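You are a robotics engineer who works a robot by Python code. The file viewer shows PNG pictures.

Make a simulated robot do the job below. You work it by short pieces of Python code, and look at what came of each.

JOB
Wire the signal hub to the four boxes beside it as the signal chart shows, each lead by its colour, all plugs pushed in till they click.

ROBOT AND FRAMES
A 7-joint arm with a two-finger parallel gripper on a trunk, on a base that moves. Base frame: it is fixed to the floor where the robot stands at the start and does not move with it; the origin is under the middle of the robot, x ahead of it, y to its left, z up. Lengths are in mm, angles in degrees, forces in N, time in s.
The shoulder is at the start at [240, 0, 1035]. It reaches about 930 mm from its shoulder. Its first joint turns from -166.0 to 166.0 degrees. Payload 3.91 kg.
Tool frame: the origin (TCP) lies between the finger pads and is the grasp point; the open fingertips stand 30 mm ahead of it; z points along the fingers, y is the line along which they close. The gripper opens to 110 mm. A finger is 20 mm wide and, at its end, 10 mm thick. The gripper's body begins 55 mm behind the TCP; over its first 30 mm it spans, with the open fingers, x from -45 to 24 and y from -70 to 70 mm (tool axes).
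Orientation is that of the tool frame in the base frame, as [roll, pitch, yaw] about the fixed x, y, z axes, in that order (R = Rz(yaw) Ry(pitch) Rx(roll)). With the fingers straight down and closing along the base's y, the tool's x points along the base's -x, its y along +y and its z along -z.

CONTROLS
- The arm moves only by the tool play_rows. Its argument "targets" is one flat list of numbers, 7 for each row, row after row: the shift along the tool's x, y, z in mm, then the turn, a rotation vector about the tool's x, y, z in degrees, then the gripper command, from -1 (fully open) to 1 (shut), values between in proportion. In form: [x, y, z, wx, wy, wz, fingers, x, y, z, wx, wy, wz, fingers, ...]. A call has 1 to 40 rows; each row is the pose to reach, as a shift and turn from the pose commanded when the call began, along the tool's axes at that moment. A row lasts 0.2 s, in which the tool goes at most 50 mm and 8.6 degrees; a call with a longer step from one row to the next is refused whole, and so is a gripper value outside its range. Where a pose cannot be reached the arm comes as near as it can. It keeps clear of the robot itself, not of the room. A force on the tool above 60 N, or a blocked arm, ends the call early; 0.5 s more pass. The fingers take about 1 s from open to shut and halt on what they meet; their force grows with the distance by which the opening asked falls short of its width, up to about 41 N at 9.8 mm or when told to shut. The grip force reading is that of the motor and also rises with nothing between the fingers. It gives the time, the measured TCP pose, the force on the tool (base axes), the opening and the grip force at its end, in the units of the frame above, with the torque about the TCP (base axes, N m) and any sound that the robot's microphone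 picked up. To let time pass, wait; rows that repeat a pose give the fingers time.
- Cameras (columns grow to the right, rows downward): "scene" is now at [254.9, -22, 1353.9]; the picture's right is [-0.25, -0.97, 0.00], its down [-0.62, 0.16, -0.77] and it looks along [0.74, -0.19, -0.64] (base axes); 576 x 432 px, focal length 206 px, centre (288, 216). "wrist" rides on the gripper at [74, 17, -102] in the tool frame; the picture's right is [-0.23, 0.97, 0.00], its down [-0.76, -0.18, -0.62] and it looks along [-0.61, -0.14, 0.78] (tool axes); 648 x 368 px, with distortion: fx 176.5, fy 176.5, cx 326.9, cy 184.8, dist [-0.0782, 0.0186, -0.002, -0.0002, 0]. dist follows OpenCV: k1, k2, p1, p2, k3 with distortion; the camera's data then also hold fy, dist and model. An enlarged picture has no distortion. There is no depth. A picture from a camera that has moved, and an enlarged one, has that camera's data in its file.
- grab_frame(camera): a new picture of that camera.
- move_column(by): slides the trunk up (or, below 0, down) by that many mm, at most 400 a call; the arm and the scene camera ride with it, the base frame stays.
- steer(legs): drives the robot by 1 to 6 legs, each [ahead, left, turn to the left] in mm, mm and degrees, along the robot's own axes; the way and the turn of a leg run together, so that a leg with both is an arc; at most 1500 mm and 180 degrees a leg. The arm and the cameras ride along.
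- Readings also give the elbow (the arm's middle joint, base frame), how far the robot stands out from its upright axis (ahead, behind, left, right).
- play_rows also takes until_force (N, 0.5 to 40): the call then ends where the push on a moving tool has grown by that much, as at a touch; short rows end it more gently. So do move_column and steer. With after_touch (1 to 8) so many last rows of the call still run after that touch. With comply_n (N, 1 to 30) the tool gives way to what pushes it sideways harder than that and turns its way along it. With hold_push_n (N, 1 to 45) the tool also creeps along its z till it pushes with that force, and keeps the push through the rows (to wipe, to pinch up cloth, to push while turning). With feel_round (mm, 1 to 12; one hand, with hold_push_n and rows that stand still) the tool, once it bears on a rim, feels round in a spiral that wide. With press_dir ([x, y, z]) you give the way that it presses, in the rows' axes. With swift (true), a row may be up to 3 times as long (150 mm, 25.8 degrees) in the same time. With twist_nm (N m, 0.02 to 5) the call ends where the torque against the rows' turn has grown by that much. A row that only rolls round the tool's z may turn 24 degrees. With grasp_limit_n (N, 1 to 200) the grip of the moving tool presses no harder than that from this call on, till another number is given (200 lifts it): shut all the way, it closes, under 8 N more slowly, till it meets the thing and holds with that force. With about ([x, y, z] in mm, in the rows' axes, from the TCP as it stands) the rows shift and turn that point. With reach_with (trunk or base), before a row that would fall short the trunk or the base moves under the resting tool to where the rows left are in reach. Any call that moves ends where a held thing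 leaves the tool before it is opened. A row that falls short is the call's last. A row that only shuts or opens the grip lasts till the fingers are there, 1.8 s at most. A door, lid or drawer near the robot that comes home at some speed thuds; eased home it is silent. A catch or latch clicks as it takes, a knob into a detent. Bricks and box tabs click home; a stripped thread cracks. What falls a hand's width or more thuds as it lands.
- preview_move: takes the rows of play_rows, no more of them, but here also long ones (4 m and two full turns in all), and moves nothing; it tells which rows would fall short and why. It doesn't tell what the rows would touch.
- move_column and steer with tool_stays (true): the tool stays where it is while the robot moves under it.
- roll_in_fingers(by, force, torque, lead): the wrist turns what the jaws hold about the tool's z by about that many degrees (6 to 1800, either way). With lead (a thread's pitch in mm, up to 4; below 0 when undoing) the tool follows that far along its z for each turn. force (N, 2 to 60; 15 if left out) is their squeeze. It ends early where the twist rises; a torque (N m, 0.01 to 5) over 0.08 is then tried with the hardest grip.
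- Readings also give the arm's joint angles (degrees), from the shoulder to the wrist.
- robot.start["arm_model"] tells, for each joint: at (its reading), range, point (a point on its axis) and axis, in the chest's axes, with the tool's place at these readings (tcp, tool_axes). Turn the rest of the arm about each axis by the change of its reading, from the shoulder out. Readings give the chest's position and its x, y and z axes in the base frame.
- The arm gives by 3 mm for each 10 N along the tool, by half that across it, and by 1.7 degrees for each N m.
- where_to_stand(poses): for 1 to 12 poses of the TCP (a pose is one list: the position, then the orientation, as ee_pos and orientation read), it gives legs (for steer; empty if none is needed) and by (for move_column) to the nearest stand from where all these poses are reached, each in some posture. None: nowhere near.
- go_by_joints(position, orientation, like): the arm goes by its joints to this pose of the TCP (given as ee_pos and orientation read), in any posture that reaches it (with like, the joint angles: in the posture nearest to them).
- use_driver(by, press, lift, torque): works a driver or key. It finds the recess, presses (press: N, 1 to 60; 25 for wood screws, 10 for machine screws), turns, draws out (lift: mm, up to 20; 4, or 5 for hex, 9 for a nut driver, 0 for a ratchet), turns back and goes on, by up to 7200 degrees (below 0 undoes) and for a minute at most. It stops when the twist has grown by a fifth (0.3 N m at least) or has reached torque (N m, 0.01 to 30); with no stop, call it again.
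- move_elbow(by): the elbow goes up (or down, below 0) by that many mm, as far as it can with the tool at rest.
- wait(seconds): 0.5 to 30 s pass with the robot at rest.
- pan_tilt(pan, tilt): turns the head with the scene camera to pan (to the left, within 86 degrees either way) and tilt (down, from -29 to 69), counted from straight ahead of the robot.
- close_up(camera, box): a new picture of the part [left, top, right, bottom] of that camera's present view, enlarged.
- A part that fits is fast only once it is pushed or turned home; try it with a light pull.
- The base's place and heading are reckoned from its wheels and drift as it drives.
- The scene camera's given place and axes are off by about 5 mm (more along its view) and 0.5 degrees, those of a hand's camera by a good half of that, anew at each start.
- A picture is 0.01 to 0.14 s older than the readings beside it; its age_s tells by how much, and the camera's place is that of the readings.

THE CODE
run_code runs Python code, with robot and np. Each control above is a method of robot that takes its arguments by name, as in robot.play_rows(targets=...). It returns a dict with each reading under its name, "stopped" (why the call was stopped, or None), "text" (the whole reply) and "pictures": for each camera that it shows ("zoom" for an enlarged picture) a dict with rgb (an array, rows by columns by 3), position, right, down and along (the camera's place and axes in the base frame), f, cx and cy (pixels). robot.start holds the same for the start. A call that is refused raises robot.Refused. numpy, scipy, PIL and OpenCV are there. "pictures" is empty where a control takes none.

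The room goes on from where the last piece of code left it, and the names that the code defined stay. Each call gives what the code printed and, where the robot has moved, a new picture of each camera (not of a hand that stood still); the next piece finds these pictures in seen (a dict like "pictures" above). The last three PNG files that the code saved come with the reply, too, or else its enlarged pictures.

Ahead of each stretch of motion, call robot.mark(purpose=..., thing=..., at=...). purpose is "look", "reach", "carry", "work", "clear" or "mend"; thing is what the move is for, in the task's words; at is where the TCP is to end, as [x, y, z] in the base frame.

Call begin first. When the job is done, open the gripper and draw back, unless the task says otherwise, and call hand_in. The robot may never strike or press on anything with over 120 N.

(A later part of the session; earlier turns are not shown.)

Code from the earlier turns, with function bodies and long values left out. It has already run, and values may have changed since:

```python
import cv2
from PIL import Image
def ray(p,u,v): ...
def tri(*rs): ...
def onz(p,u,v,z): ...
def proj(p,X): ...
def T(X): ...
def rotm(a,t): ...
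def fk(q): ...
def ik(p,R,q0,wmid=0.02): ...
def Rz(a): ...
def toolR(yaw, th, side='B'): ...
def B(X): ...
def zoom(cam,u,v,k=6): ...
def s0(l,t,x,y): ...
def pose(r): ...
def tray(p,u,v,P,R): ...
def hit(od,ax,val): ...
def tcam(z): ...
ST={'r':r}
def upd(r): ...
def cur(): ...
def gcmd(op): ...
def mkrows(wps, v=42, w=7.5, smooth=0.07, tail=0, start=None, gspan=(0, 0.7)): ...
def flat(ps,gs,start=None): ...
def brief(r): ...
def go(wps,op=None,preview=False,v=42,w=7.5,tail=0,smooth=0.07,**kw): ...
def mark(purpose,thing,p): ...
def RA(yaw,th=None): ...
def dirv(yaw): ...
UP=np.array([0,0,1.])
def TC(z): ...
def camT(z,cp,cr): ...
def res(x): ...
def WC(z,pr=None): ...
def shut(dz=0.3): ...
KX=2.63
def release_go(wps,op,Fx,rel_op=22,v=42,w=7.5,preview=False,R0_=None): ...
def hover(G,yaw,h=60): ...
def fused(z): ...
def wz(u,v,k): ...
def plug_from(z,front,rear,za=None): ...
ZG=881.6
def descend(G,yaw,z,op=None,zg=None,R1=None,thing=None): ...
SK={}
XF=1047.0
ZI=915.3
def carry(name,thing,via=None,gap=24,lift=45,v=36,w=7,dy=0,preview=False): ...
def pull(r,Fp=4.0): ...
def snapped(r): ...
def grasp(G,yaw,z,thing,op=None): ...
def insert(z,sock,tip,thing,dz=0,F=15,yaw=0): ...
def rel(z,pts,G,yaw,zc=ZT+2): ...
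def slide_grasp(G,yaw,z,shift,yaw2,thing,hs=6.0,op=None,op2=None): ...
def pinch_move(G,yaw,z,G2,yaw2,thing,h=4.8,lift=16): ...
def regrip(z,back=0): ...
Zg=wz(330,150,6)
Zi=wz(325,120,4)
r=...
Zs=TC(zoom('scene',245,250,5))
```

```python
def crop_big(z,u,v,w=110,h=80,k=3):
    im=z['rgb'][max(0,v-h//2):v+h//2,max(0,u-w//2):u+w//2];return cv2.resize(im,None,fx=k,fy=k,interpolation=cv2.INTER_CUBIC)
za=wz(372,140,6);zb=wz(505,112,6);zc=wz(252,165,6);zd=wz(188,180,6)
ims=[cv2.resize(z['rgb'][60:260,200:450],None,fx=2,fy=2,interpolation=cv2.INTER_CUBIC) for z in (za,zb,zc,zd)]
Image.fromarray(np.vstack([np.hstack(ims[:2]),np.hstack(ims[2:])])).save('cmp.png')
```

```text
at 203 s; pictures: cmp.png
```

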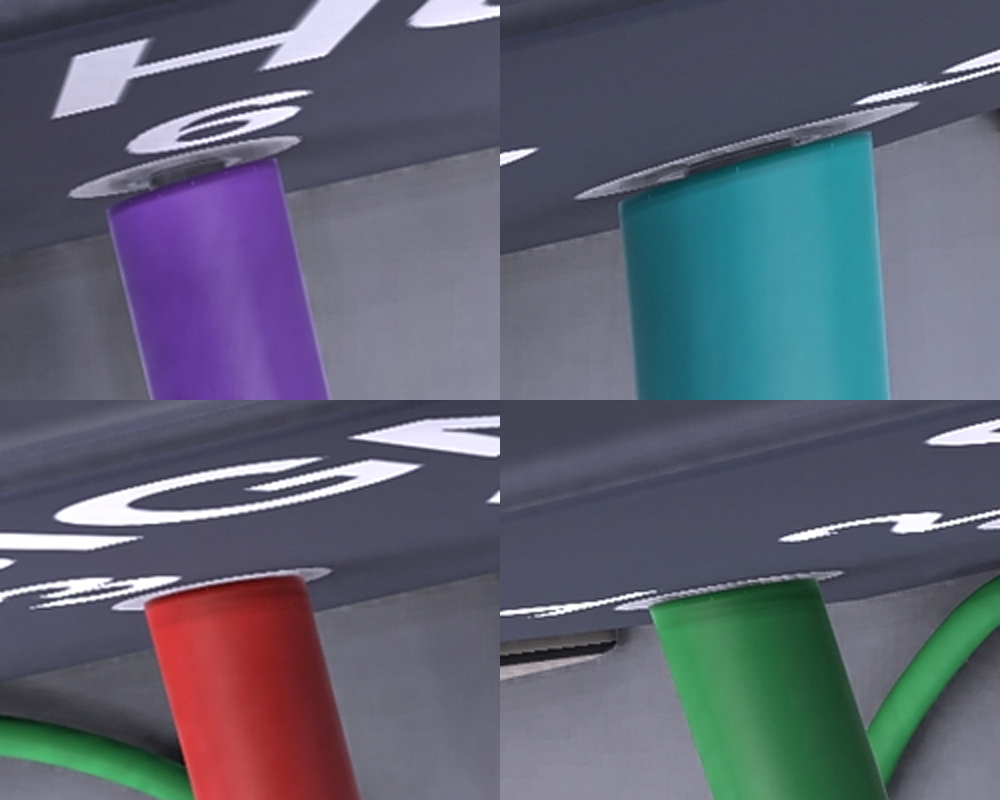

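```python
p,R=cur()
tp=np.array([p[0]-0.2,p[1]-36.3,p[2]])
mark('mend','purple plug in hub 6',tp)
def hop(tp,Fx,op=20):
    p,R=cur();R=RA(0);cmd=(p-np.array([Fx/KX,0,0]),R)
    ps=mkrows([(p+[-3,0,21],R),(tp+[-3,0,21],R),(tp,R)],v=13,start=(p,R),smooth=0.06,tail=1)
    f=flat([(p,R),(p,R)]+ps,[1.0]+[gcmd(op)]*(len(ps)+1),start=cmd)
    r=upd(robot.play_rows(targets=f));ST['g']=gcmd(op);brief(r);return r
r=hop(tp,ST['Fx'])
Zc=wz(325,140,6);Zc2=wz(290,150,5)
```

```text
t 205.9 tcp [1017.19  -79.45  914.1 ] yaw 0.1 lean 30.2 F [ 0.37 -0.22 -0.7 ] open 20.1 grip 0.0 stop None
   q [-46.3, 95.7, 97.9, 102.3, 113.0, 65.4, -63.6] elbow [ 683.  195. 1143.] chest [ 309.   -38.8 1115.4]
   >> joints allow a turn about the tool's z of: [240.0, -150.0]
at 206 s; pictures: scene, wrist, 253_zoom.png, 254_zoom.png
```

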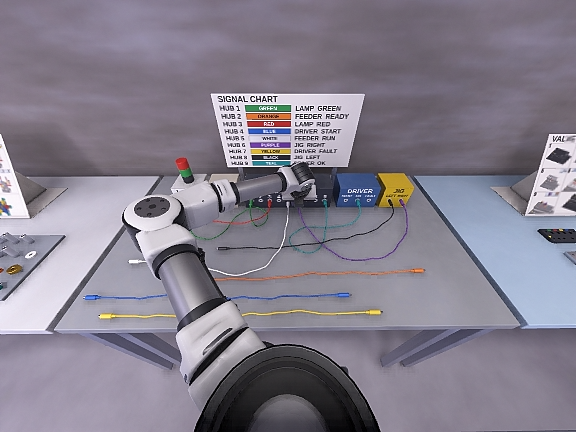

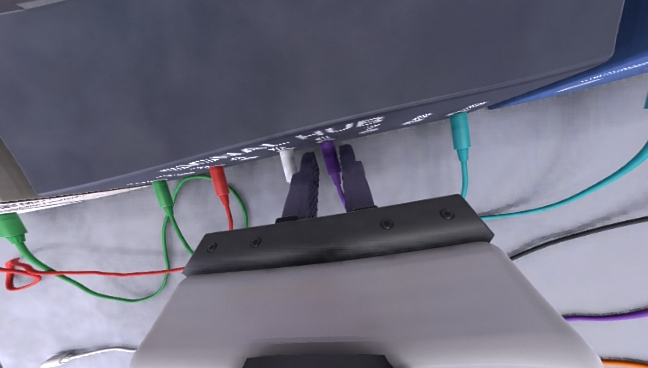

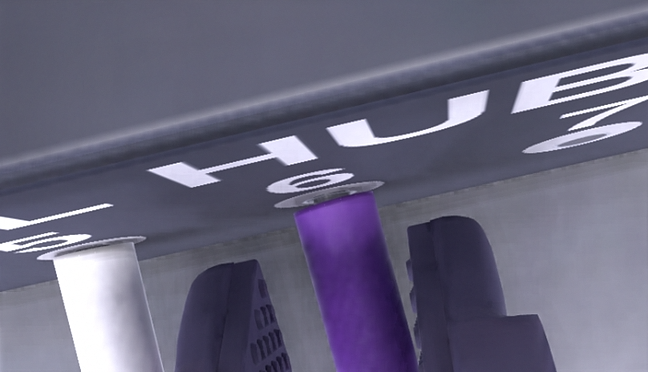

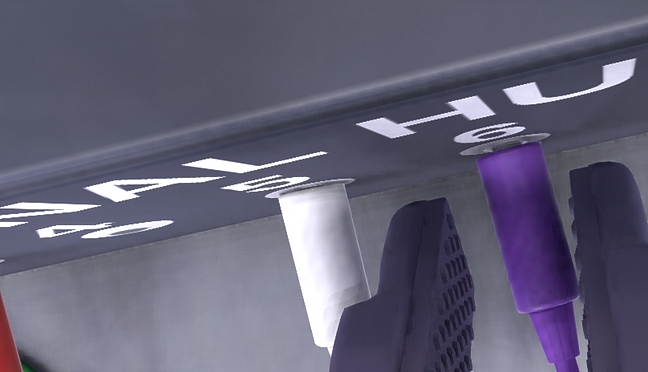

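```python
p,R=cur()
r=upd(robot.play_rows(targets=flat([(p+[0,-0.5,0.3],R)]*2,[ST['g'],1])));ST['g']=1.0;brief(r)
p,R=cur()
ps=[(p+[d,0,0],R) for d in (1.2,2.4,3.6,4.8,6,7)]
r=upd(robot.play_rows(targets=flat(ps,[1]*len(ps)),until_force=16));brief(r);print(cur()[0]-p)
Zc=wz(325,140,6)
r=pull(r,5)
Zc2=wz(325,140,6)
```

```text
t 206.8 tcp [1016.95  -79.71  914.3 ] yaw 0.2 lean 30.1 F [-0.27 -0.17 -0.5 ] open 10.5 grip 40.9 stop None
   q [-46.3, 95.7, 97.8, 102.3, 112.9, 65.3, -63.6] elbow [ 683.  195. 1143.] chest [ 309.   -38.8 1115.4]
   >> joints allow a turn about the tool's z of: [240.0, -150.0]
t 208.9 tcp [1018.54  -78.27  915.3 ] yaw 0.3 lean 29.3 F [-3.98  0.62  2.1 ] open 10.4 grip 41.4 stop stopped in row 6: the force on the tool changed by as much as was asked; the commanded pose now lies on the row's line, as far along as the tool got
   q [-45.8, 95.7, 97.7, 101.5, 112.0, 65.8, -62.9] elbow [ 685.  195. 1146.] chest [ 309.4  -38.5 1112.9]
   >> joints allow a turn about the tool's z of: [240.0, -150.0]
   >> stopped in row 6: the force on the tool changed by as much as was asked; the commanded pose now lies on the row's line, as far along as the tool got
[1.59 1.44 1.  ]
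t 209.8 tcp [1017.79  -78.98  914.8 ] yaw 0.3 lean 30.4 F [4.29 0.18 1.3 ] open 10.4 grip 41.2 stop None
   q [-46.2, 95.7, 97.9, 102.3, 113.3, 65.3, -63.9] elbow [ 684.  196. 1145.] chest [ 309.8  -38.5 1112.8]
   >> mean force: [4.77, -1.83, 1.93]
   >> joints allow a turn about the tool's z of: [240.0, -150.0]
moved in pull [-0.75 -0.71 -0.5 ]
pull 5.076259652023201
at 210 s; pictures: scene, wrist, 258_zoom.png, 260_zoom.png
```

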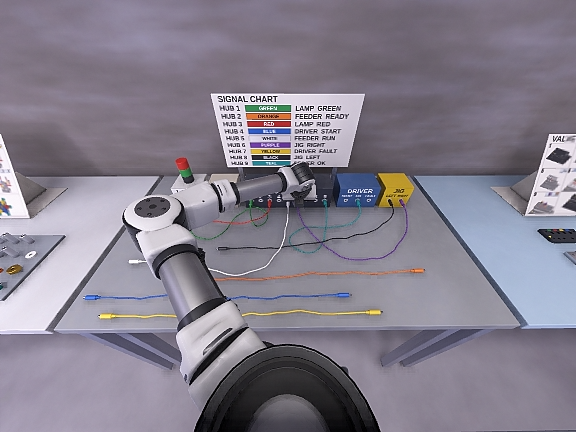

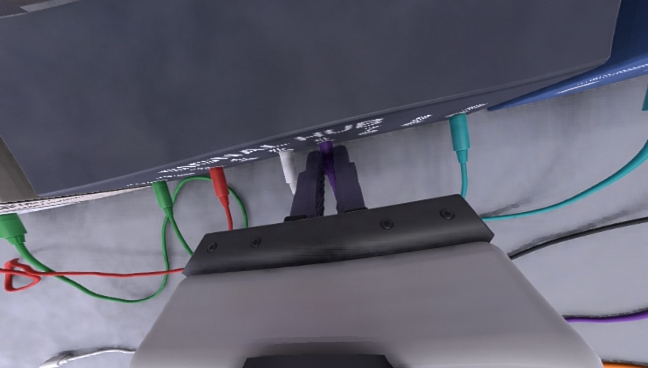

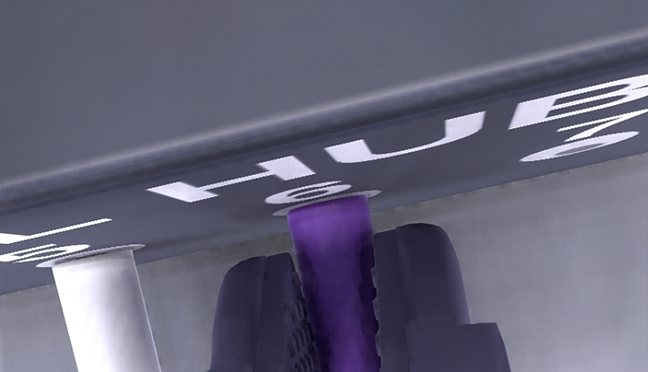

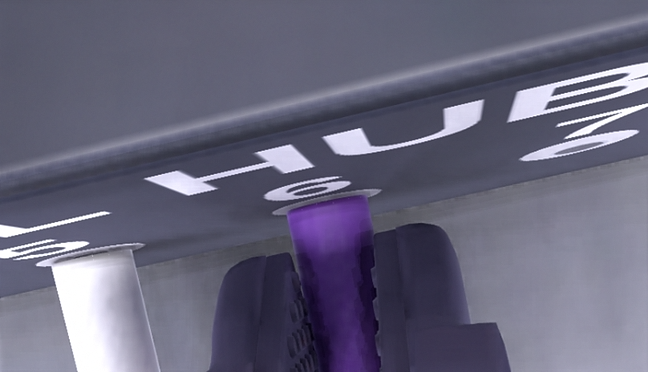

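```python
G,yaw=plug_from(Zs,(156,209),(199,209))
G=G+[-1,-3,0]
hv=hover(G,yaw,46)
mark('reach','black lead, left plug',hv)
wp=[(np.array([945,-20,972.]),RA(20)),(hv+[14,-30,20],RA(yaw-14)),(hv,RA(yaw))]
r=release_go(wp,24,ST['Fx'],rel_op=20)
Zh=wz(330,150,4);Zs=TC(zoom('scene',305,205,6))
```

```text
front [839.64 195.65 856.6 ] rear [839.52 166.68 856.6 ] len 29.0 yaw 89.8 G [839.56 175.67 856.6 ]
t 214.0 tcp [837.2  163.22 926.7 ] yaw 90.0 lean 29.8 F [ 0.32 -0.43 -0.7 ] open 24.5 grip 0.1 stop None
   q [-70.7, 100.7, 98.1, 116.6, 105.2, 99.2, -135.2] elbow [ 561.  284. 1176.] chest [ 309.6  -38.4 1112.8]
   >> joints allow a turn about the tool's z of: [310.0, -40.0]
at 214 s; pictures: scene, wrist, 263_zoom.png, 264_zoom.png
```

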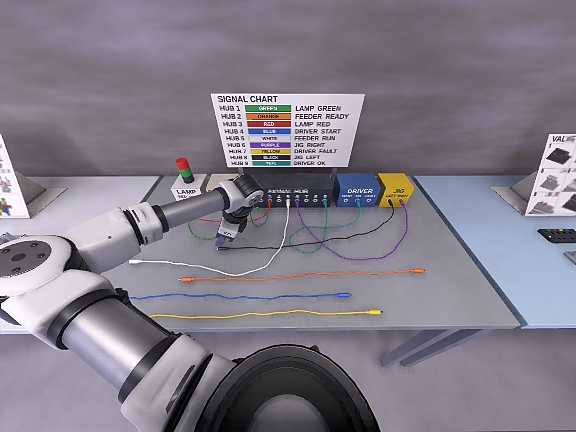

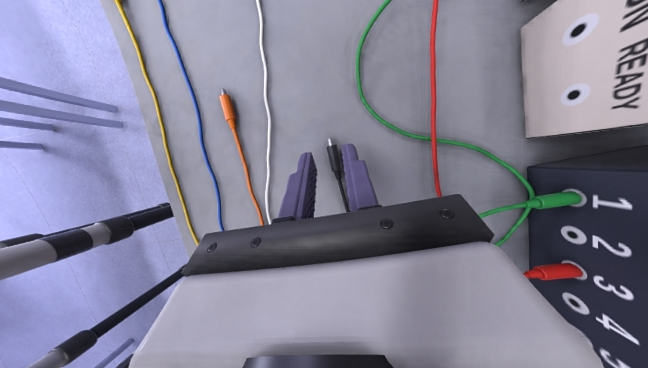

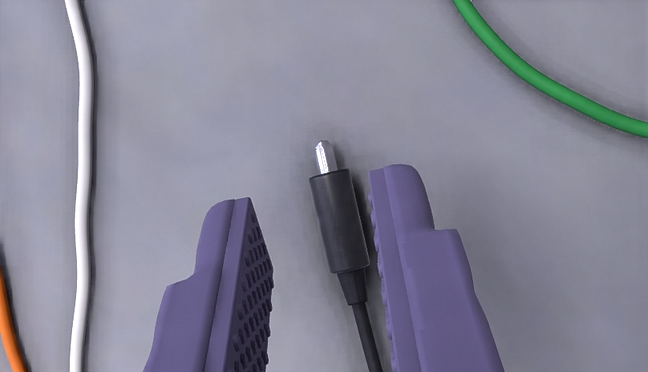

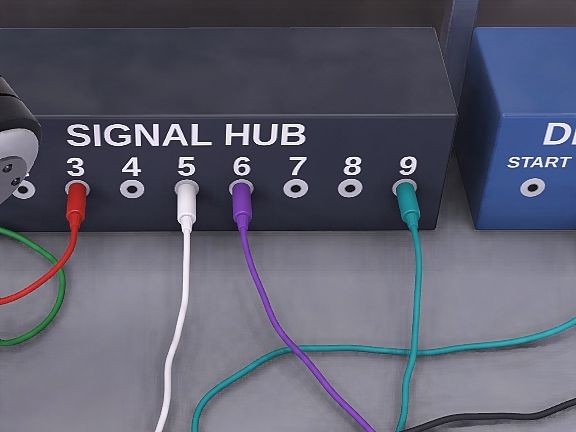

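```python
G,yaw=plug_from(Zh,(330,175),(350,269))
Zg=grasp(G,yaw,Zh,'black lead, left plug')
if 9.5<ST['r']['opening']<11.5:
    r=carry('hub8','black lead to hub 8',via=[(np.array([880,50,975.]),RA(45)),(np.array([930,-120,965.]),RA(5))],lift=55,dy=-1.5)
    Zi=wz(325,120,4);Zs=TC(zoom('scene',310,235,2.5))
```

```text
front [839.31 190.68 856.6 ] rear [839.87 163.47 856.6 ] len 27.2 yaw 91.2 G [839.7  171.58 856.6 ]
t 217.3 tcp [841.06 162.67 881.5 ] yaw 91.1 lean 29.9 F [0.41 0.   0.1 ] open 24.5 grip 0.1 stop stopped in row 14: the force on the tool changed by as much as was asked; the commanded pose now lies on the row's line, as far along as the tool got
   q [-68.7, 97.2, 103.2, 114.7, 108.9, 97.4, -137.8] elbow [ 569.  284. 1152.] chest [ 309.6  -38.4 1112.8]
   >> joints allow a turn about the tool's z of: [310.0, -40.0]
   >> stopped in row 14: the force on the tool changed by as much as was asked; the commanded pose now lies on the row's line, as far along as the tool got
t 218.2 tcp [841.06 162.67 881.4 ] yaw 91.1 lean 29.9 F [-0.24  0.14 -0.7 ] open 10.4 grip 41.2 stop None
   q [-68.7, 97.2, 103.2, 114.7, 108.9, 97.4, -137.8] elbow [ 569.  284. 1152.] chest [ 309.6  -38.4 1112.8]
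   >> joints allow a turn about the tool's z of: [310.0, -40.0]
t 222.3 tcp [ 980.5  -151.63  912.8 ] yaw -0.2 lean 30.0 F [-0.56 -0.25  0.  ] open 10.4 grip 41.4 stop None
   q [-39.5, 96.5, 98.2, 107.4, 115.6, 70.6, -74.8] elbow [ 710.  163. 1148.] chest [ 309.6  -38.4 1112.8]
   >> joints allow a turn about the tool's z of: [250.0, -140.0]
at 222 s; pictures: scene, wrist, 268_zoom.png, 270_zoom.png, 271_zoom.png
```

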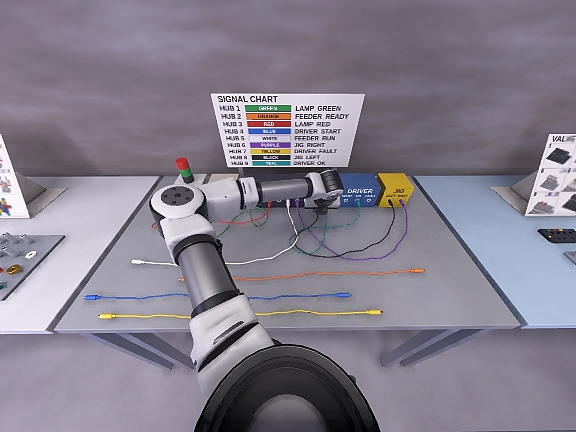

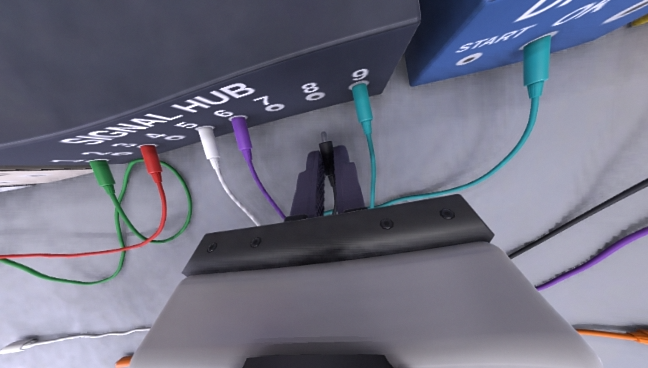

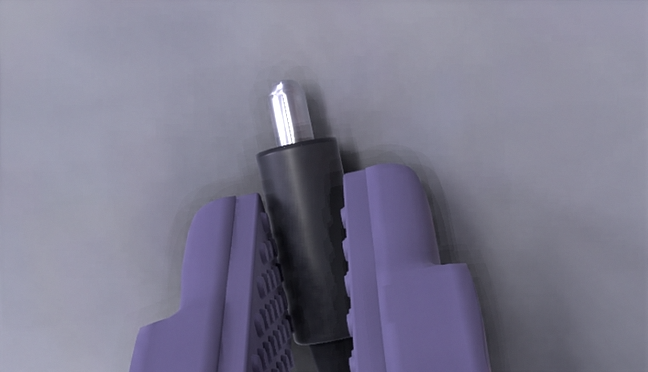

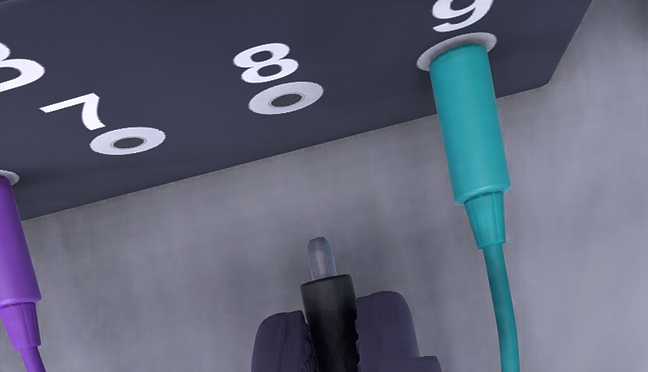

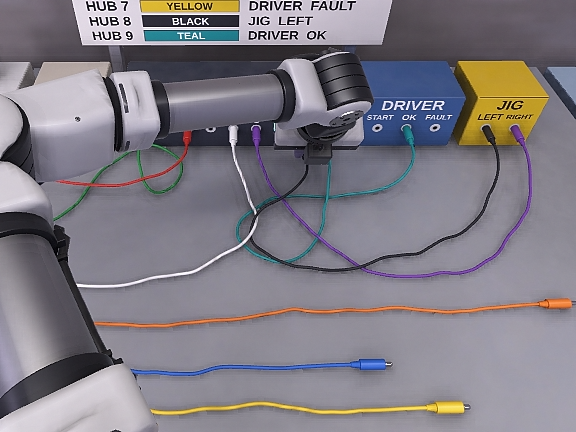

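```python
r=insert(Zi,(287,100),(318,236),'black plug into hub 8',dz=-0.3)
if snapped(r): r=pull(r,5.5)
Zc=wz(335,140,5);Zs=TC(zoom('scene',150,262,5))
```

```text
socket [1046.42 -150.93  890.6 ] tip [1018.57 -151.6   887.99] tip-tcp [ 38.42  -0.03 -25.  ] gap 27.9 dy 0.8 dz 2.0
t 225.8 tcp [1018.53 -151.3   915.  ] yaw 0.1 lean 29.2 F [-14.2    0.98  -2.5 ] open 10.4 grip 41.1 stop None
   q [-36.4, 95.6, 97.7, 98.6, 112.8, 69.0, -68.7] elbow [ 718.  146. 1143.] chest [ 308.8  -38.3 1112.9]
   >> joints allow a turn about the tool's z of: [240.0, -140.0]
   >> heard: snap
travel beyond gap 10.2
t 226.7 tcp [1018.11 -151.3   914.5 ] yaw 0.1 lean 30.1 F [ 2.73  1.84 -2.6 ] open 10.4 grip 40.5 stop None
   q [-36.8, 95.7, 97.9, 99.5, 114.1, 68.8, -69.8] elbow [ 718.  146. 1146.] chest [ 310.1  -37.9 1113. ]
   >> mean force: [1.59, 0.74, -2.25]
   >> joints allow a turn about the tool's z of: [250.0, -140.0]
moved in pull [-0.41 -0.   -0.5 ]
pull 1.3540735452009047
at 227 s; pictures: scene, wrist, 275_zoom.png, 276_zoom.png
```

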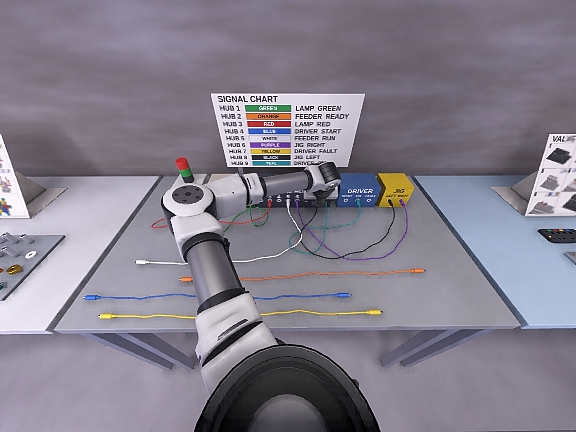

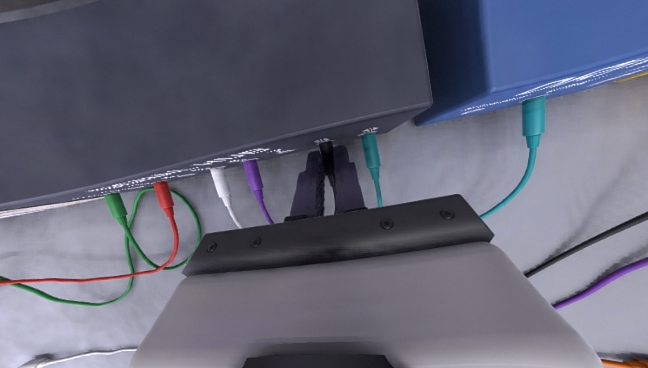

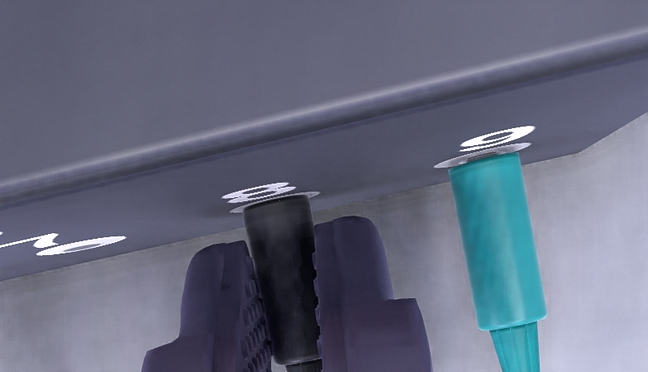

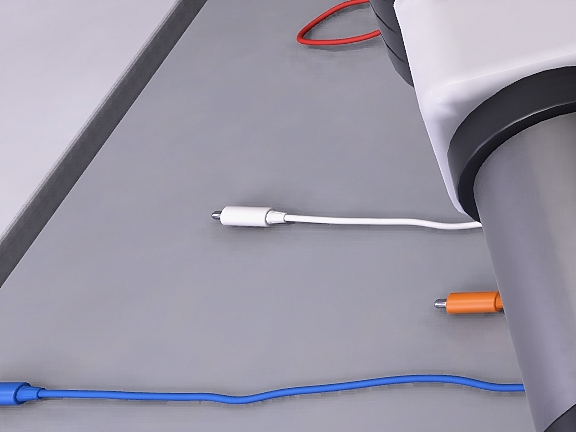

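```python
G,yaw=plug_from(Zs,(222,216),(269,217))
G=G+[-1,-4,0]
hv=hover(G,yaw,46)
mark('reach','white lead, left plug',hv)
wp=[(np.array([945,-80,975.]),RA(12)),(hv+[14,-50,24],RA(yaw-14)),(hv,RA(yaw))]
r=release_go(wp,24,ST['Fx'],rel_op=20)
Zh=wz(330,150,4)
```

```text
front [788.22 444.9  856.6 ] rear [787.37 414.57 856.6 ] len 30.3 yaw 88.4 G [787.64 424.24 856.6 ]
t 231.5 tcp [786.24 412.19 928.1 ] yaw 88.4 lean 29.8 F [ 0.   0.  -0.3] open 23.6 grip 0.0 stop None
   q [-92.9, 99.1, 99.0, 101.2, 112.6, 83.6, -99.9] elbow [ 427.  320. 1166.] chest [ 309.1  -37.2 1115.5]
   >> joints allow a turn about the tool's z of: [160.0, -100.0]
at 232 s; pictures: scene, wrist, 279_zoom.png
```

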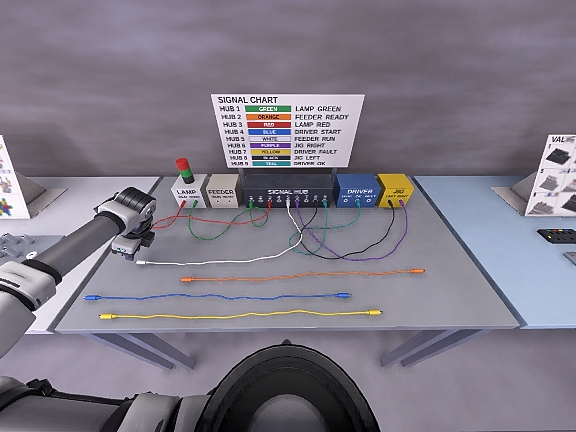

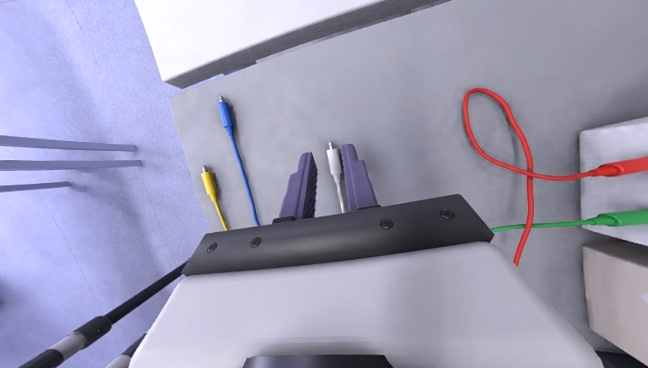

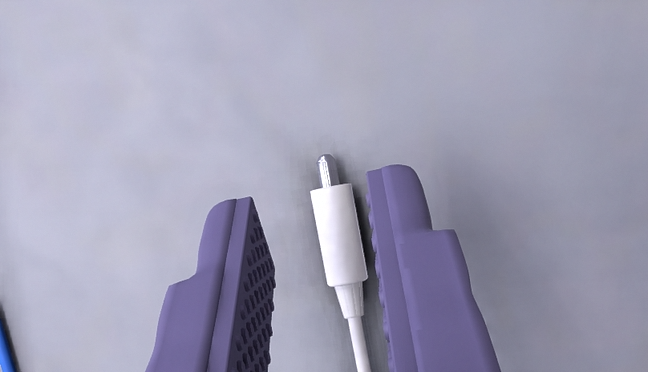

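```python
G,yaw=plug_from(Zh,(331,189),(347,282))
Zg=grasp(G,yaw,Zh,'white lead, left plug')
if 9.5<ST['r']['opening']<11.5:
    r=carry('run','white lead to FEEDER RUN',via=[(np.array([890,315,965.]),RA(35))],lift=55,dy=-4)
    Zi=wz(325,120,4);Zs=TC(zoom('scene',250,240,2.5))
```

```text
front [787.39 435.8  856.6 ] rear [786.15 408.82 856.6 ] len 27.0 yaw 87.4 G [786.52 416.81 856.6 ]
t 235.1 tcp [786.65 406.2  881.1 ] yaw 87.3 lean 30.3 F [-0.07 -0.12  0.4 ] open 23.6 grip 0.1 stop stopped in row 16: the force on the tool changed by as much as was asked; the commanded pose now lies on the row's line, as far along as the tool got
   q [-92.3, 95.7, 103.2, 101.8, 117.6, 80.9, -102.3] elbow [ 430.  322. 1143.] chest [ 309.1  -37.3 1115.5]
   >> joints allow a turn about the tool's z of: [190.0, -100.0]
   >> stopped in row 16: the force on the tool changed by as much as was asked; the commanded pose now lies on the row's line, as far along as the tool got
t 236.1 tcp [786.65 407.03 880.8 ] yaw 87.3 lean 30.3 F [-0.41 -0.   -0.2 ] open 10.1 grip 41.1 stop None
   q [-92.4, 95.7, 103.2, 102.0, 117.6, 80.8, -102.3] elbow [ 430.  324. 1144.] chest [ 309.1  -37.2 1115.5]
   >> joints allow a turn about the tool's z of: [190.0, -100.0]
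t 239.9 tcp [986.77 235.47 914.3 ] yaw 0.2 lean 30.1 F [-0.05  0.61 -0.7 ] open 10.1 grip 41.2 stop None
   q [-76.4, 91.4, 94.7, 92.9, 98.6, 56.5, -19.9] elbow [ 527.  307. 1121.] chest [ 309.2  -37.3 1115.5]
   >> joints allow a turn about the tool's z of: [190.0, -190.0]
at 240 s; pictures: scene, wrist, 283_zoom.png, 285_zoom.png, 286_zoom.png
```

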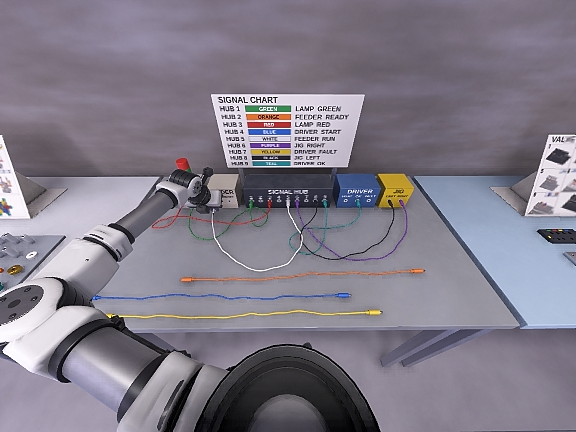

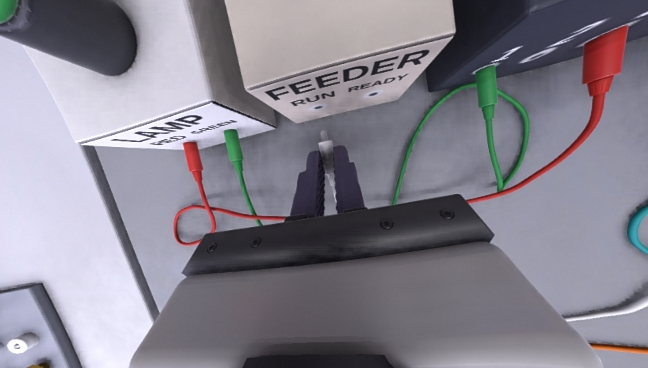

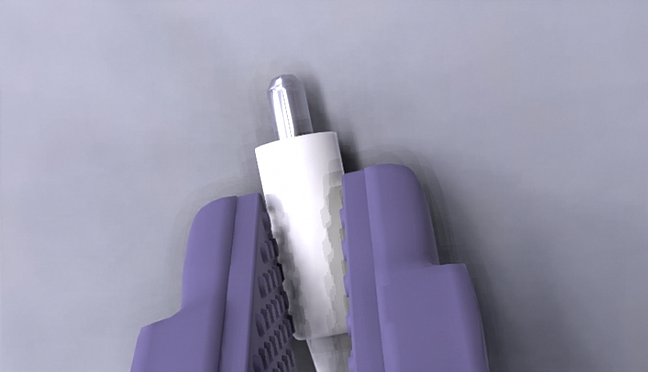

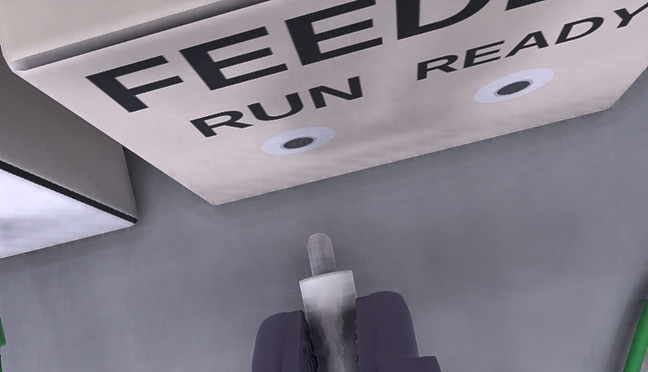

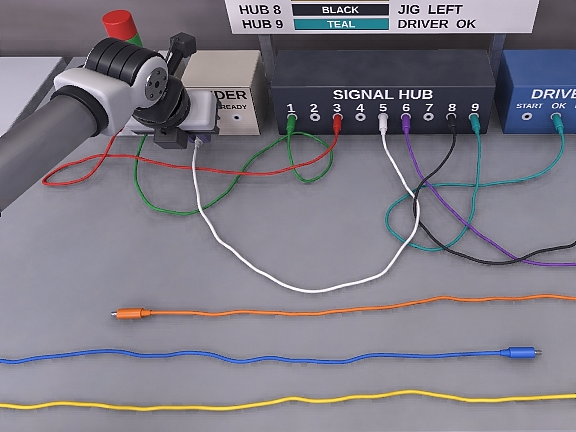

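```python
r=insert(Zi,(298,142.5),(317,232),'white plug into FEEDER RUN',dz=-0.3)
if snapped(r): r=pull(r,6)
Zc=wz(325,140,6);Zs=TC(zoom('scene',200,280,6));Zs2=TC(zoom('scene',400,280,5))
```

```text
socket [1044.65  235.84  890.6 ] tip [1025.68  235.46  890.42] tip-tcp [ 39.34  -0.06 -25.  ] gap 19.0 dy 0.4 dz -0.4
t 243.1 tcp [1016.06  234.47  915.9 ] yaw -0.3 lean 29.4 F [-9.66 -2.19 -1.3 ] open 10.1 grip 41.3 stop None
   q [-71.4, 91.1, 94.4, 85.8, 96.9, 57.3, -17.1] elbow [ 561.  292. 1116.] chest [ 308.7  -37.3 1115.6]
   >> joints allow a turn about the tool's z of: [190.0, -160.0]
   >> heard: snap
travel beyond gap 10.3
t 244.0 tcp [1015.65  234.47  915.4 ] yaw -0.3 lean 30.3 F [ 4.41 -1.86  0.5 ] open 10.1 grip 40.9 stop None
   q [-72.0, 91.0, 94.5, 86.8, 97.7, 56.5, -17.6] elbow [ 555.  293. 1117.] chest [ 309.5  -37.3 1115.5]
   >> mean force: [4.36, -2.35, -0.7]
   >> joints allow a turn about the tool's z of: [190.0, -160.0]
moved in pull [-0.41 -0.   -0.5 ]
pull 4.809516721576488
at 244 s; pictures: scene, wrist, 290_zoom.png, 291_zoom.png, 292_zoom.png
```

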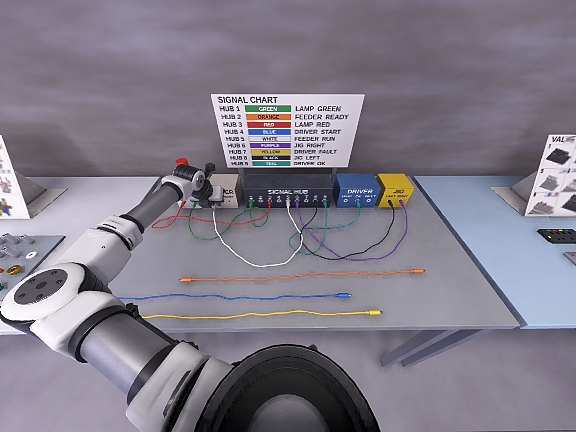

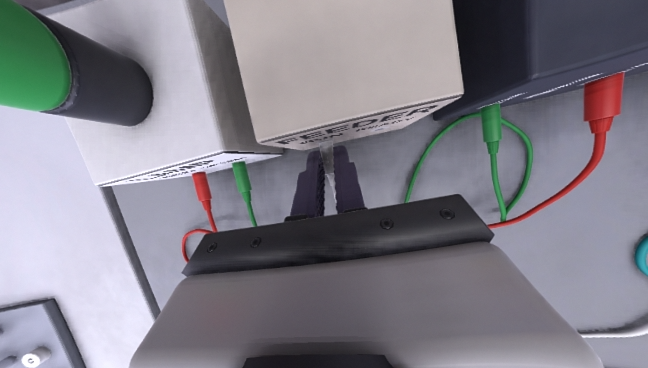

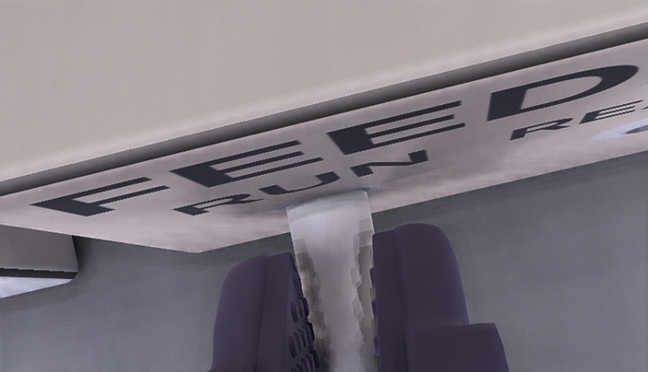

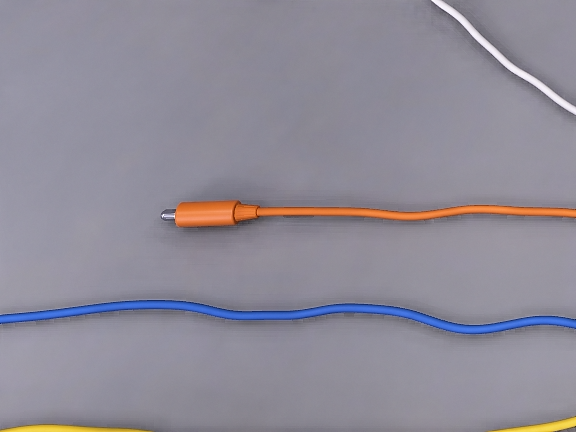

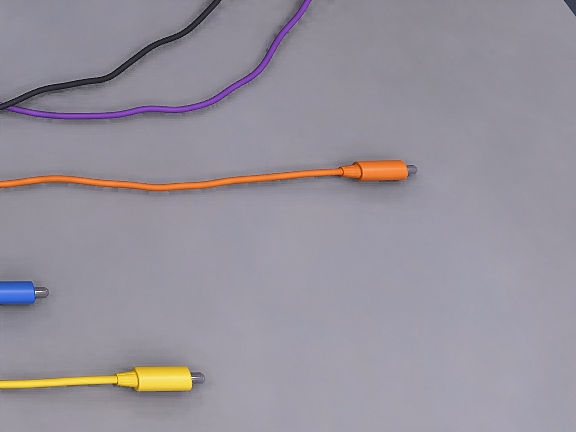

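```python
G,yaw=plug_from(Zs,(177,215),(236,213))
G=G+[-1,-4,0]
hv=hover(G,yaw,46)
mark('reach','orange lead, left plug',hv)
wp=[(np.array([925,236,975.]),RA(22)),(hv+[28,-3,22],RA(yaw-12)),(hv,RA(yaw))]
r=release_go(wp,24,ST['Fx'],rel_op=20)
Zh=wz(330,150,4)
```

```text
front [727.17 278.97 856.6 ] rear [728.13 249.89 856.6 ] len 29.1 yaw 91.9 G [727.83 258.93 856.6 ]
t 248.2 tcp [724.67 248.46 927.8 ] yaw 91.7 lean 30.1 F [ 0.44 -0.92 -0.1 ] open 24.1 grip 0.0 stop None
   q [-94.1, 102.5, 97.8, 130.2, 109.1, 94.8, -128.6] elbow [ 422.  315. 1190.] chest [ 309.2  -37.3 1115.5]
   >> joints allow a turn about the tool's z of: [90.0, -50.0]
at 248 s; pictures: scene, wrist, 295_zoom.png
```

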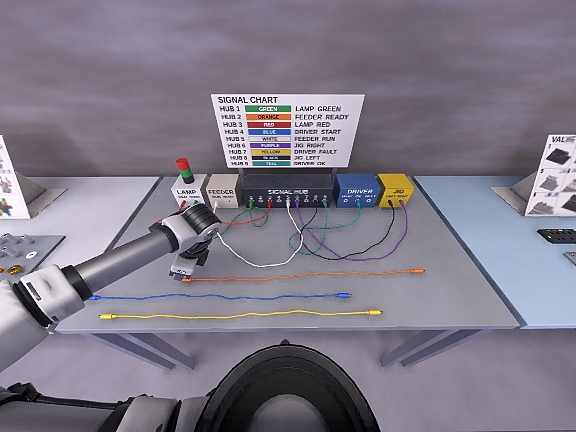

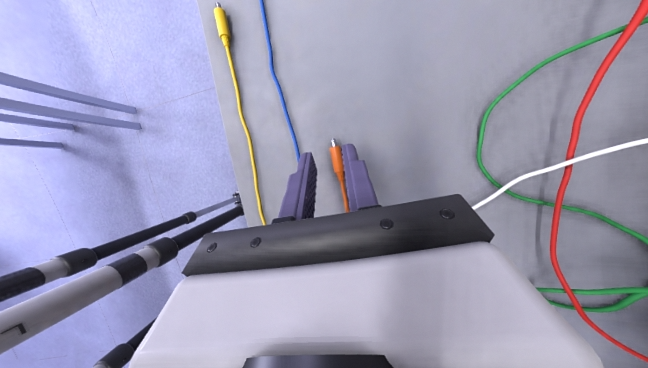

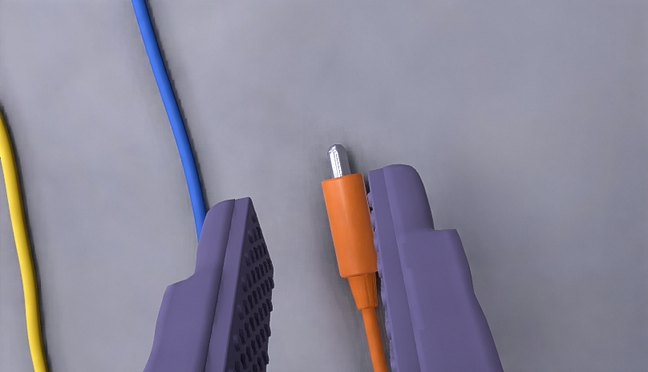

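```python
G,yaw=plug_from(Zh,(342,179),(359,273))
Zg=grasp(G,yaw,Zh,'orange lead, left plug')
if 9.5<ST['r']['opening']<11.5:
    r=carry('ready','orange lead to FEEDER READY',via=[(np.array([860,210,965.]),RA(35))],lift=55,dy=-3.5,gap=26)
    Zi=wz(325,120,4);Zs=TC(zoom('scene',300,245,2.5))
```

```text
front [727.9  274.23 856.6 ] rear [728.53 247.14 856.6 ] len 27.1 yaw 91.3 G [728.34 255.19 856.6 ]
t 251.8 tcp [730.15 246.46 881.7 ] yaw 91.6 lean 30.1 F [-0.46 -0.63  0.5 ] open 24.1 grip 0.1 stop stopped in row 15: the force on the tool changed by as much as was asked; the commanded pose now lies on the row's line, as far along as the tool got
   q [-91.4, 98.9, 104.3, 128.6, 115.0, 92.9, -131.1] elbow [ 437.  320. 1163.] chest [ 309.1  -37.2 1115.5]
   >> joints allow a turn about the tool's z of: [110.0, -50.0]
   >> stopped in row 15: the force on the tool changed by as much as was asked; the commanded pose now lies on the row's line, as far along as the tool got
t 252.7 tcp [731.04 246.59 880.9 ] yaw 91.6 lean 30.1 F [ 0.1  -0.39 -1.1 ] open 10.2 grip 40.6 stop None
   q [-91.5, 98.9, 104.3, 128.6, 115.0, 92.8, -130.9] elbow [ 437.  320. 1163.] chest [ 309.1  -37.2 1115.5]
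   >> joints allow a turn about the tool's z of: [110.0, -50.0]
t 256.6 tcp [982.04 185.49 916.6 ] yaw -0.3 lean 29.9 F [-0.41 -0.    0.7 ] open 10.1 grip 40.7 stop None
   q [-74.7, 93.8, 96.4, 98.7, 101.0, 56.2, -28.6] elbow [ 541.  300. 1137.] chest [ 309.1  -37.3 1115.5]
   >> joints allow a turn about the tool's z of: [200.0, -180.0]
at 257 s; pictures: scene, wrist, 299_zoom.png, 301_zoom.png, 302_zoom.png
```

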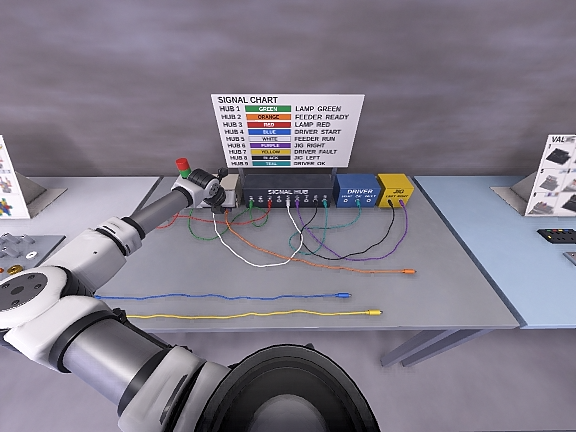

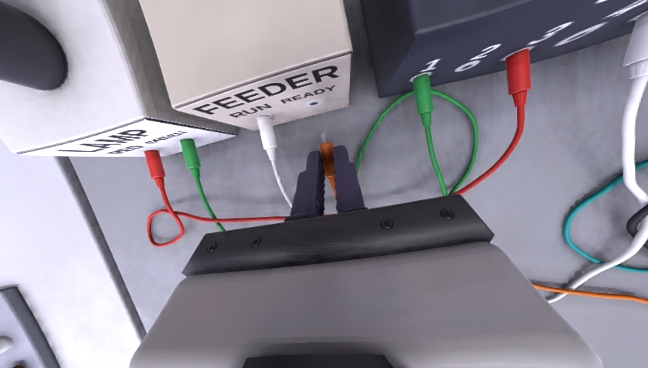

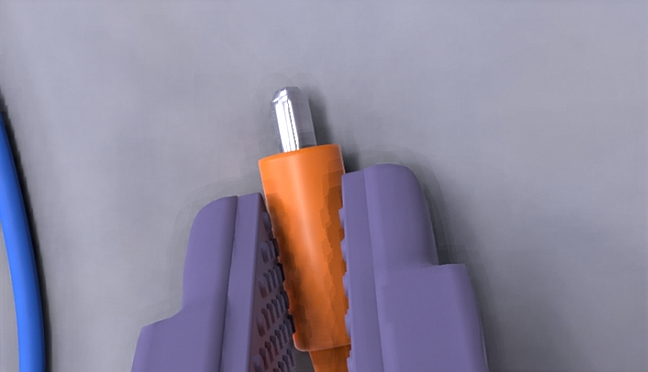

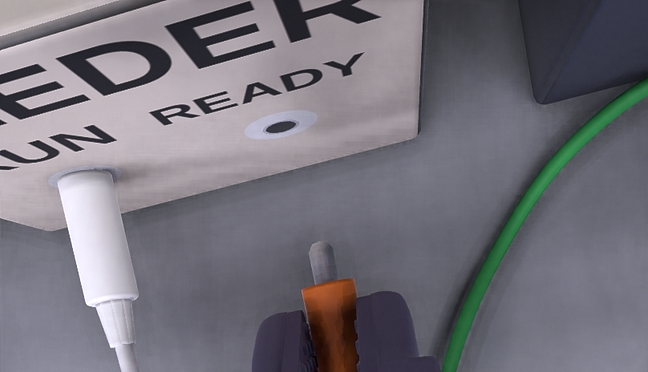

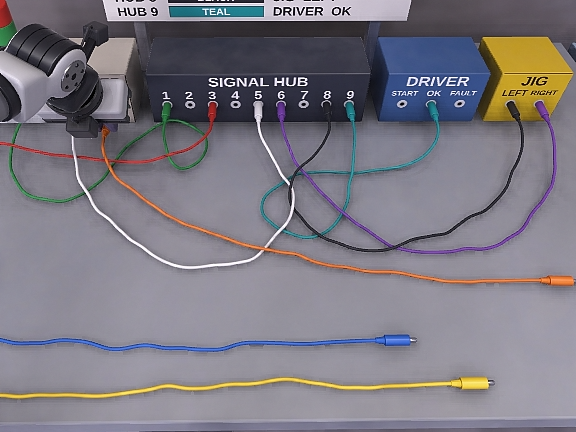

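```python
r=insert(Zi,(281,127),(319.5,240),'orange plug into FEEDER READY',dz=-0.3)
if snapped(r): r=pull(r,6)
Zc=wz(325,140,6);Zs=TC(zoom('scene',390,272,6))
```

```text
socket [1044.8   188.74  890.6 ] tip [1019.68  185.19  892.05] tip-tcp [ 37.46  -0.54 -25.  ] gap 25.1 dy 3.3 dz -2.1
t 259.9 tcp [1017.74  188.01  914.4 ] yaw 0.3 lean 29.7 F [-11.3   -3.85   1.2 ] open 10.6 grip 40.3 stop None
   q [-69.4, 92.8, 96.2, 90.5, 99.2, 56.4, -25.4] elbow [ 570.  285. 1131.] chest [ 308.1  -38.7 1115. ]
   >> joints allow a turn about the tool's z of: [190.0, -150.0]
   >> heard: snap
travel beyond gap 10.6
t 260.7 tcp [1016.98  189.78  914.5 ] yaw 0.2 lean 30.9 F [ 6.27 -1.89  1.1 ] open 10.6 grip 40.7 stop None
   q [-70.2, 92.7, 96.2, 91.7, 100.4, 55.3, -26.2] elbow [ 565.  288. 1130.] chest [ 309.6  -38.5 1116. ]
   >> mean force: [5.83, -3.73, 1.19]
   >> joints allow a turn about the tool's z of: [200.0, -150.0]
moved in pull [-0.77  1.76  0.1 ]
pull 6.578218158527435
at 261 s; pictures: scene, wrist, 306_zoom.png, 307_zoom.png
```

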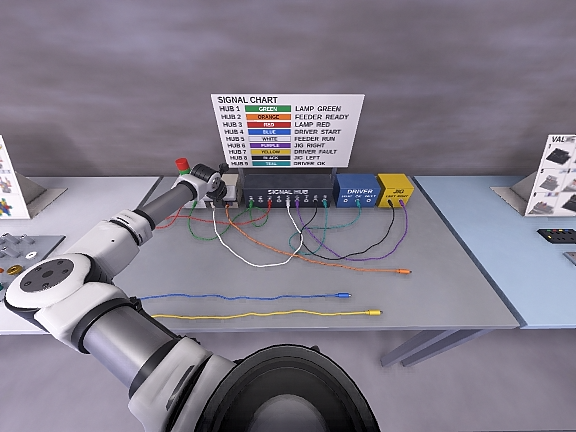

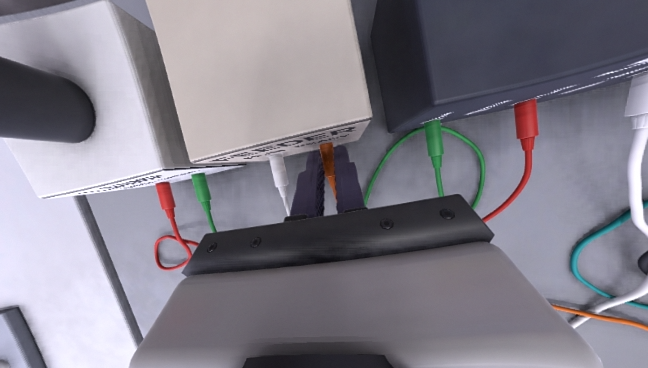

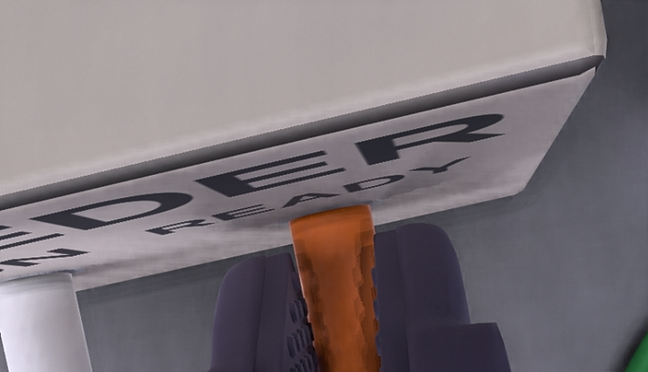

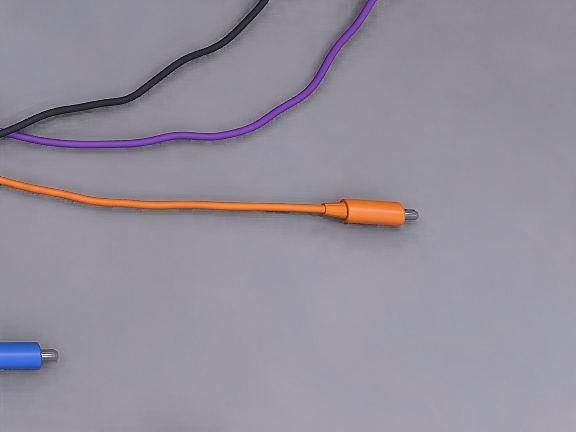

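```python
G,yaw=plug_from(Zs,(404,214),(346,211))
G=G+[0,0,0]
hv=hover(G,yaw,46)
mark('reach','orange lead, right plug',hv)
wp=[(np.array([950,130,975.]),RA(-10)),(hv+[22,50,26],RA(yaw+12)),(hv,RA(yaw))]
r=release_go(wp,24,ST['Fx'],rel_op=20)
Zh=wz(330,150,4)
```

```text
front [ 751.41 -414.27  856.6 ] rear [ 753.26 -385.12  856.6 ] len 29.2 yaw -93.6 G [ 752.69 -394.21  856.6 ]
t 265.6 tcp [ 756.02 -385.59  927.2 ] yaw -93.6 lean 30.1 F [-0.27 -0.17 -0.5 ] open 23.6 grip 0.0 stop None
   q [-24.7, 92.2, 92.9, 118.4, 89.5, 56.2, -0.1] elbow [ 754.   82. 1125.] chest [ 309.3  -38.4 1116. ]
   >> joints allow a turn about the tool's z of: [170.0, -170.0]
at 266 s; pictures: scene, wrist, 310_zoom.png
```

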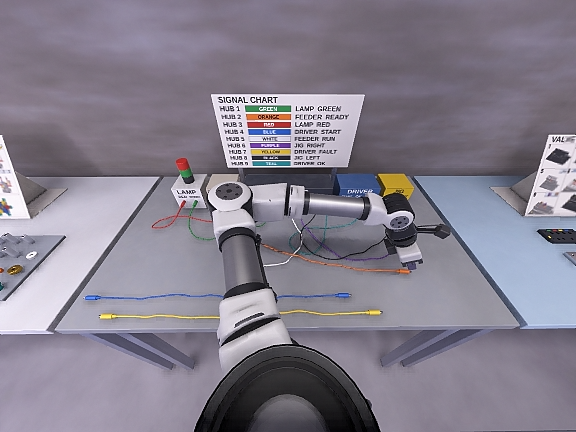

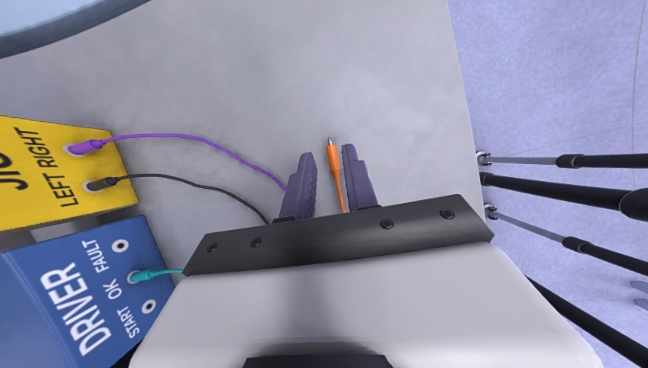

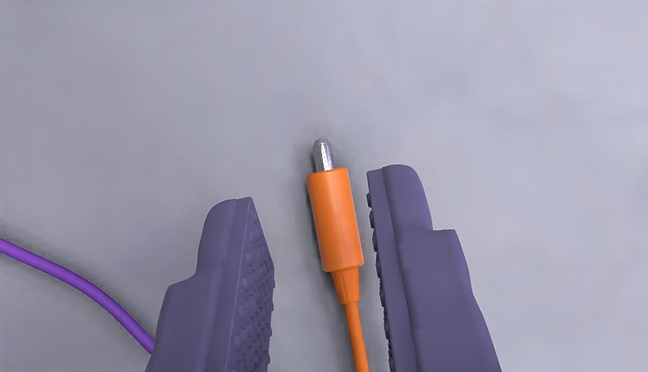

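```python
G,yaw=plug_from(Zh,(327.5,172),(343,267))
Zg=grasp(G,yaw,Zh,'orange lead, right plug')
def carry(name,thing,via=None,gap=26,lift=55,v=38,w=7,dy=0,app=(-16,0,24)):
    p,R=cur()
    pre=np.array([XF-38.2-gap,SK[name]+dy,ZI])
    mark('carry',thing,pre)
    wps=[(p+UP*lift*0.8+np.r_[(pre-p)[:2]*0.04,0],R)]+(via or [])+[(pre+app,RA(0)),(pre,RA(0))]
    return go(wps,v=v,w=w)
if 9.5<ST['r']['opening']<11.5:
    r=carry('hub2','orange lead to hub 2',via=[(np.array([830,-220,1000.]),RA(-60)),(np.array([925,20,985.]),RA(-10))],dy=-2.5)
    Zi=wz(325,120,4);Zs=TC(zoom('scene',270,250,2.2))
```

```text
front [ 753.18 -414.14  856.6 ] rear [ 755.61 -386.93  856.6 ] len 27.3 yaw -95.1 G [ 754.89 -395.06  856.6 ]
t 269.0 tcp [ 754.48 -385.99  880.5 ] yaw -95.1 lean 30.0 F [-0.19 -0.05  0.4 ] open 23.6 grip 0.0 stop stopped in row 15: the force on the tool changed by as much as was asked; the commanded pose now lies on the row's line, as far along as the tool got
   q [-23.9, 89.0, 98.2, 117.5, 94.6, 53.2, 1.0] elbow [ 756.   74. 1104.] chest [ 309.1  -38.3 1116. ]
   >> joints allow a turn about the tool's z of: [170.0, -170.0]
   >> stopped in row 15: the force on the tool changed by as much as was asked; the commanded pose now lies on the row's line, as far along as the tool got
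t 270.0 tcp [ 755.54 -386.13  880.4 ] yaw -95.1 lean 30.0 F [-0.1   0.39 -0.3 ] open 10.1 grip 40.9 stop None
   q [-24.1, 89.0, 98.2, 117.4, 94.4, 53.2, 1.2] elbow [ 753.   75. 1102.] chest [ 309.1  -38.3 1116. ]
   >> joints allow a turn about the tool's z of: [170.0, -170.0]
t 274.1 tcp [981.39  64.99 916.  ] yaw -0.1 lean 29.9 F [ 0.2  -0.36 -0.5 ] open 10.2 grip 41.0 stop None
   q [-65.8, 96.7, 98.2, 107.7, 108.8, 58.9, -49.4] elbow [ 589.  274. 1157.] chest [ 309.3  -38.4 1116. ]
   >> joints allow a turn about the tool's z of: [220.0, -170.0]
at 274 s; pictures: scene, wrist, 314_zoom.png, 316_zoom.png, 317_zoom.png
```

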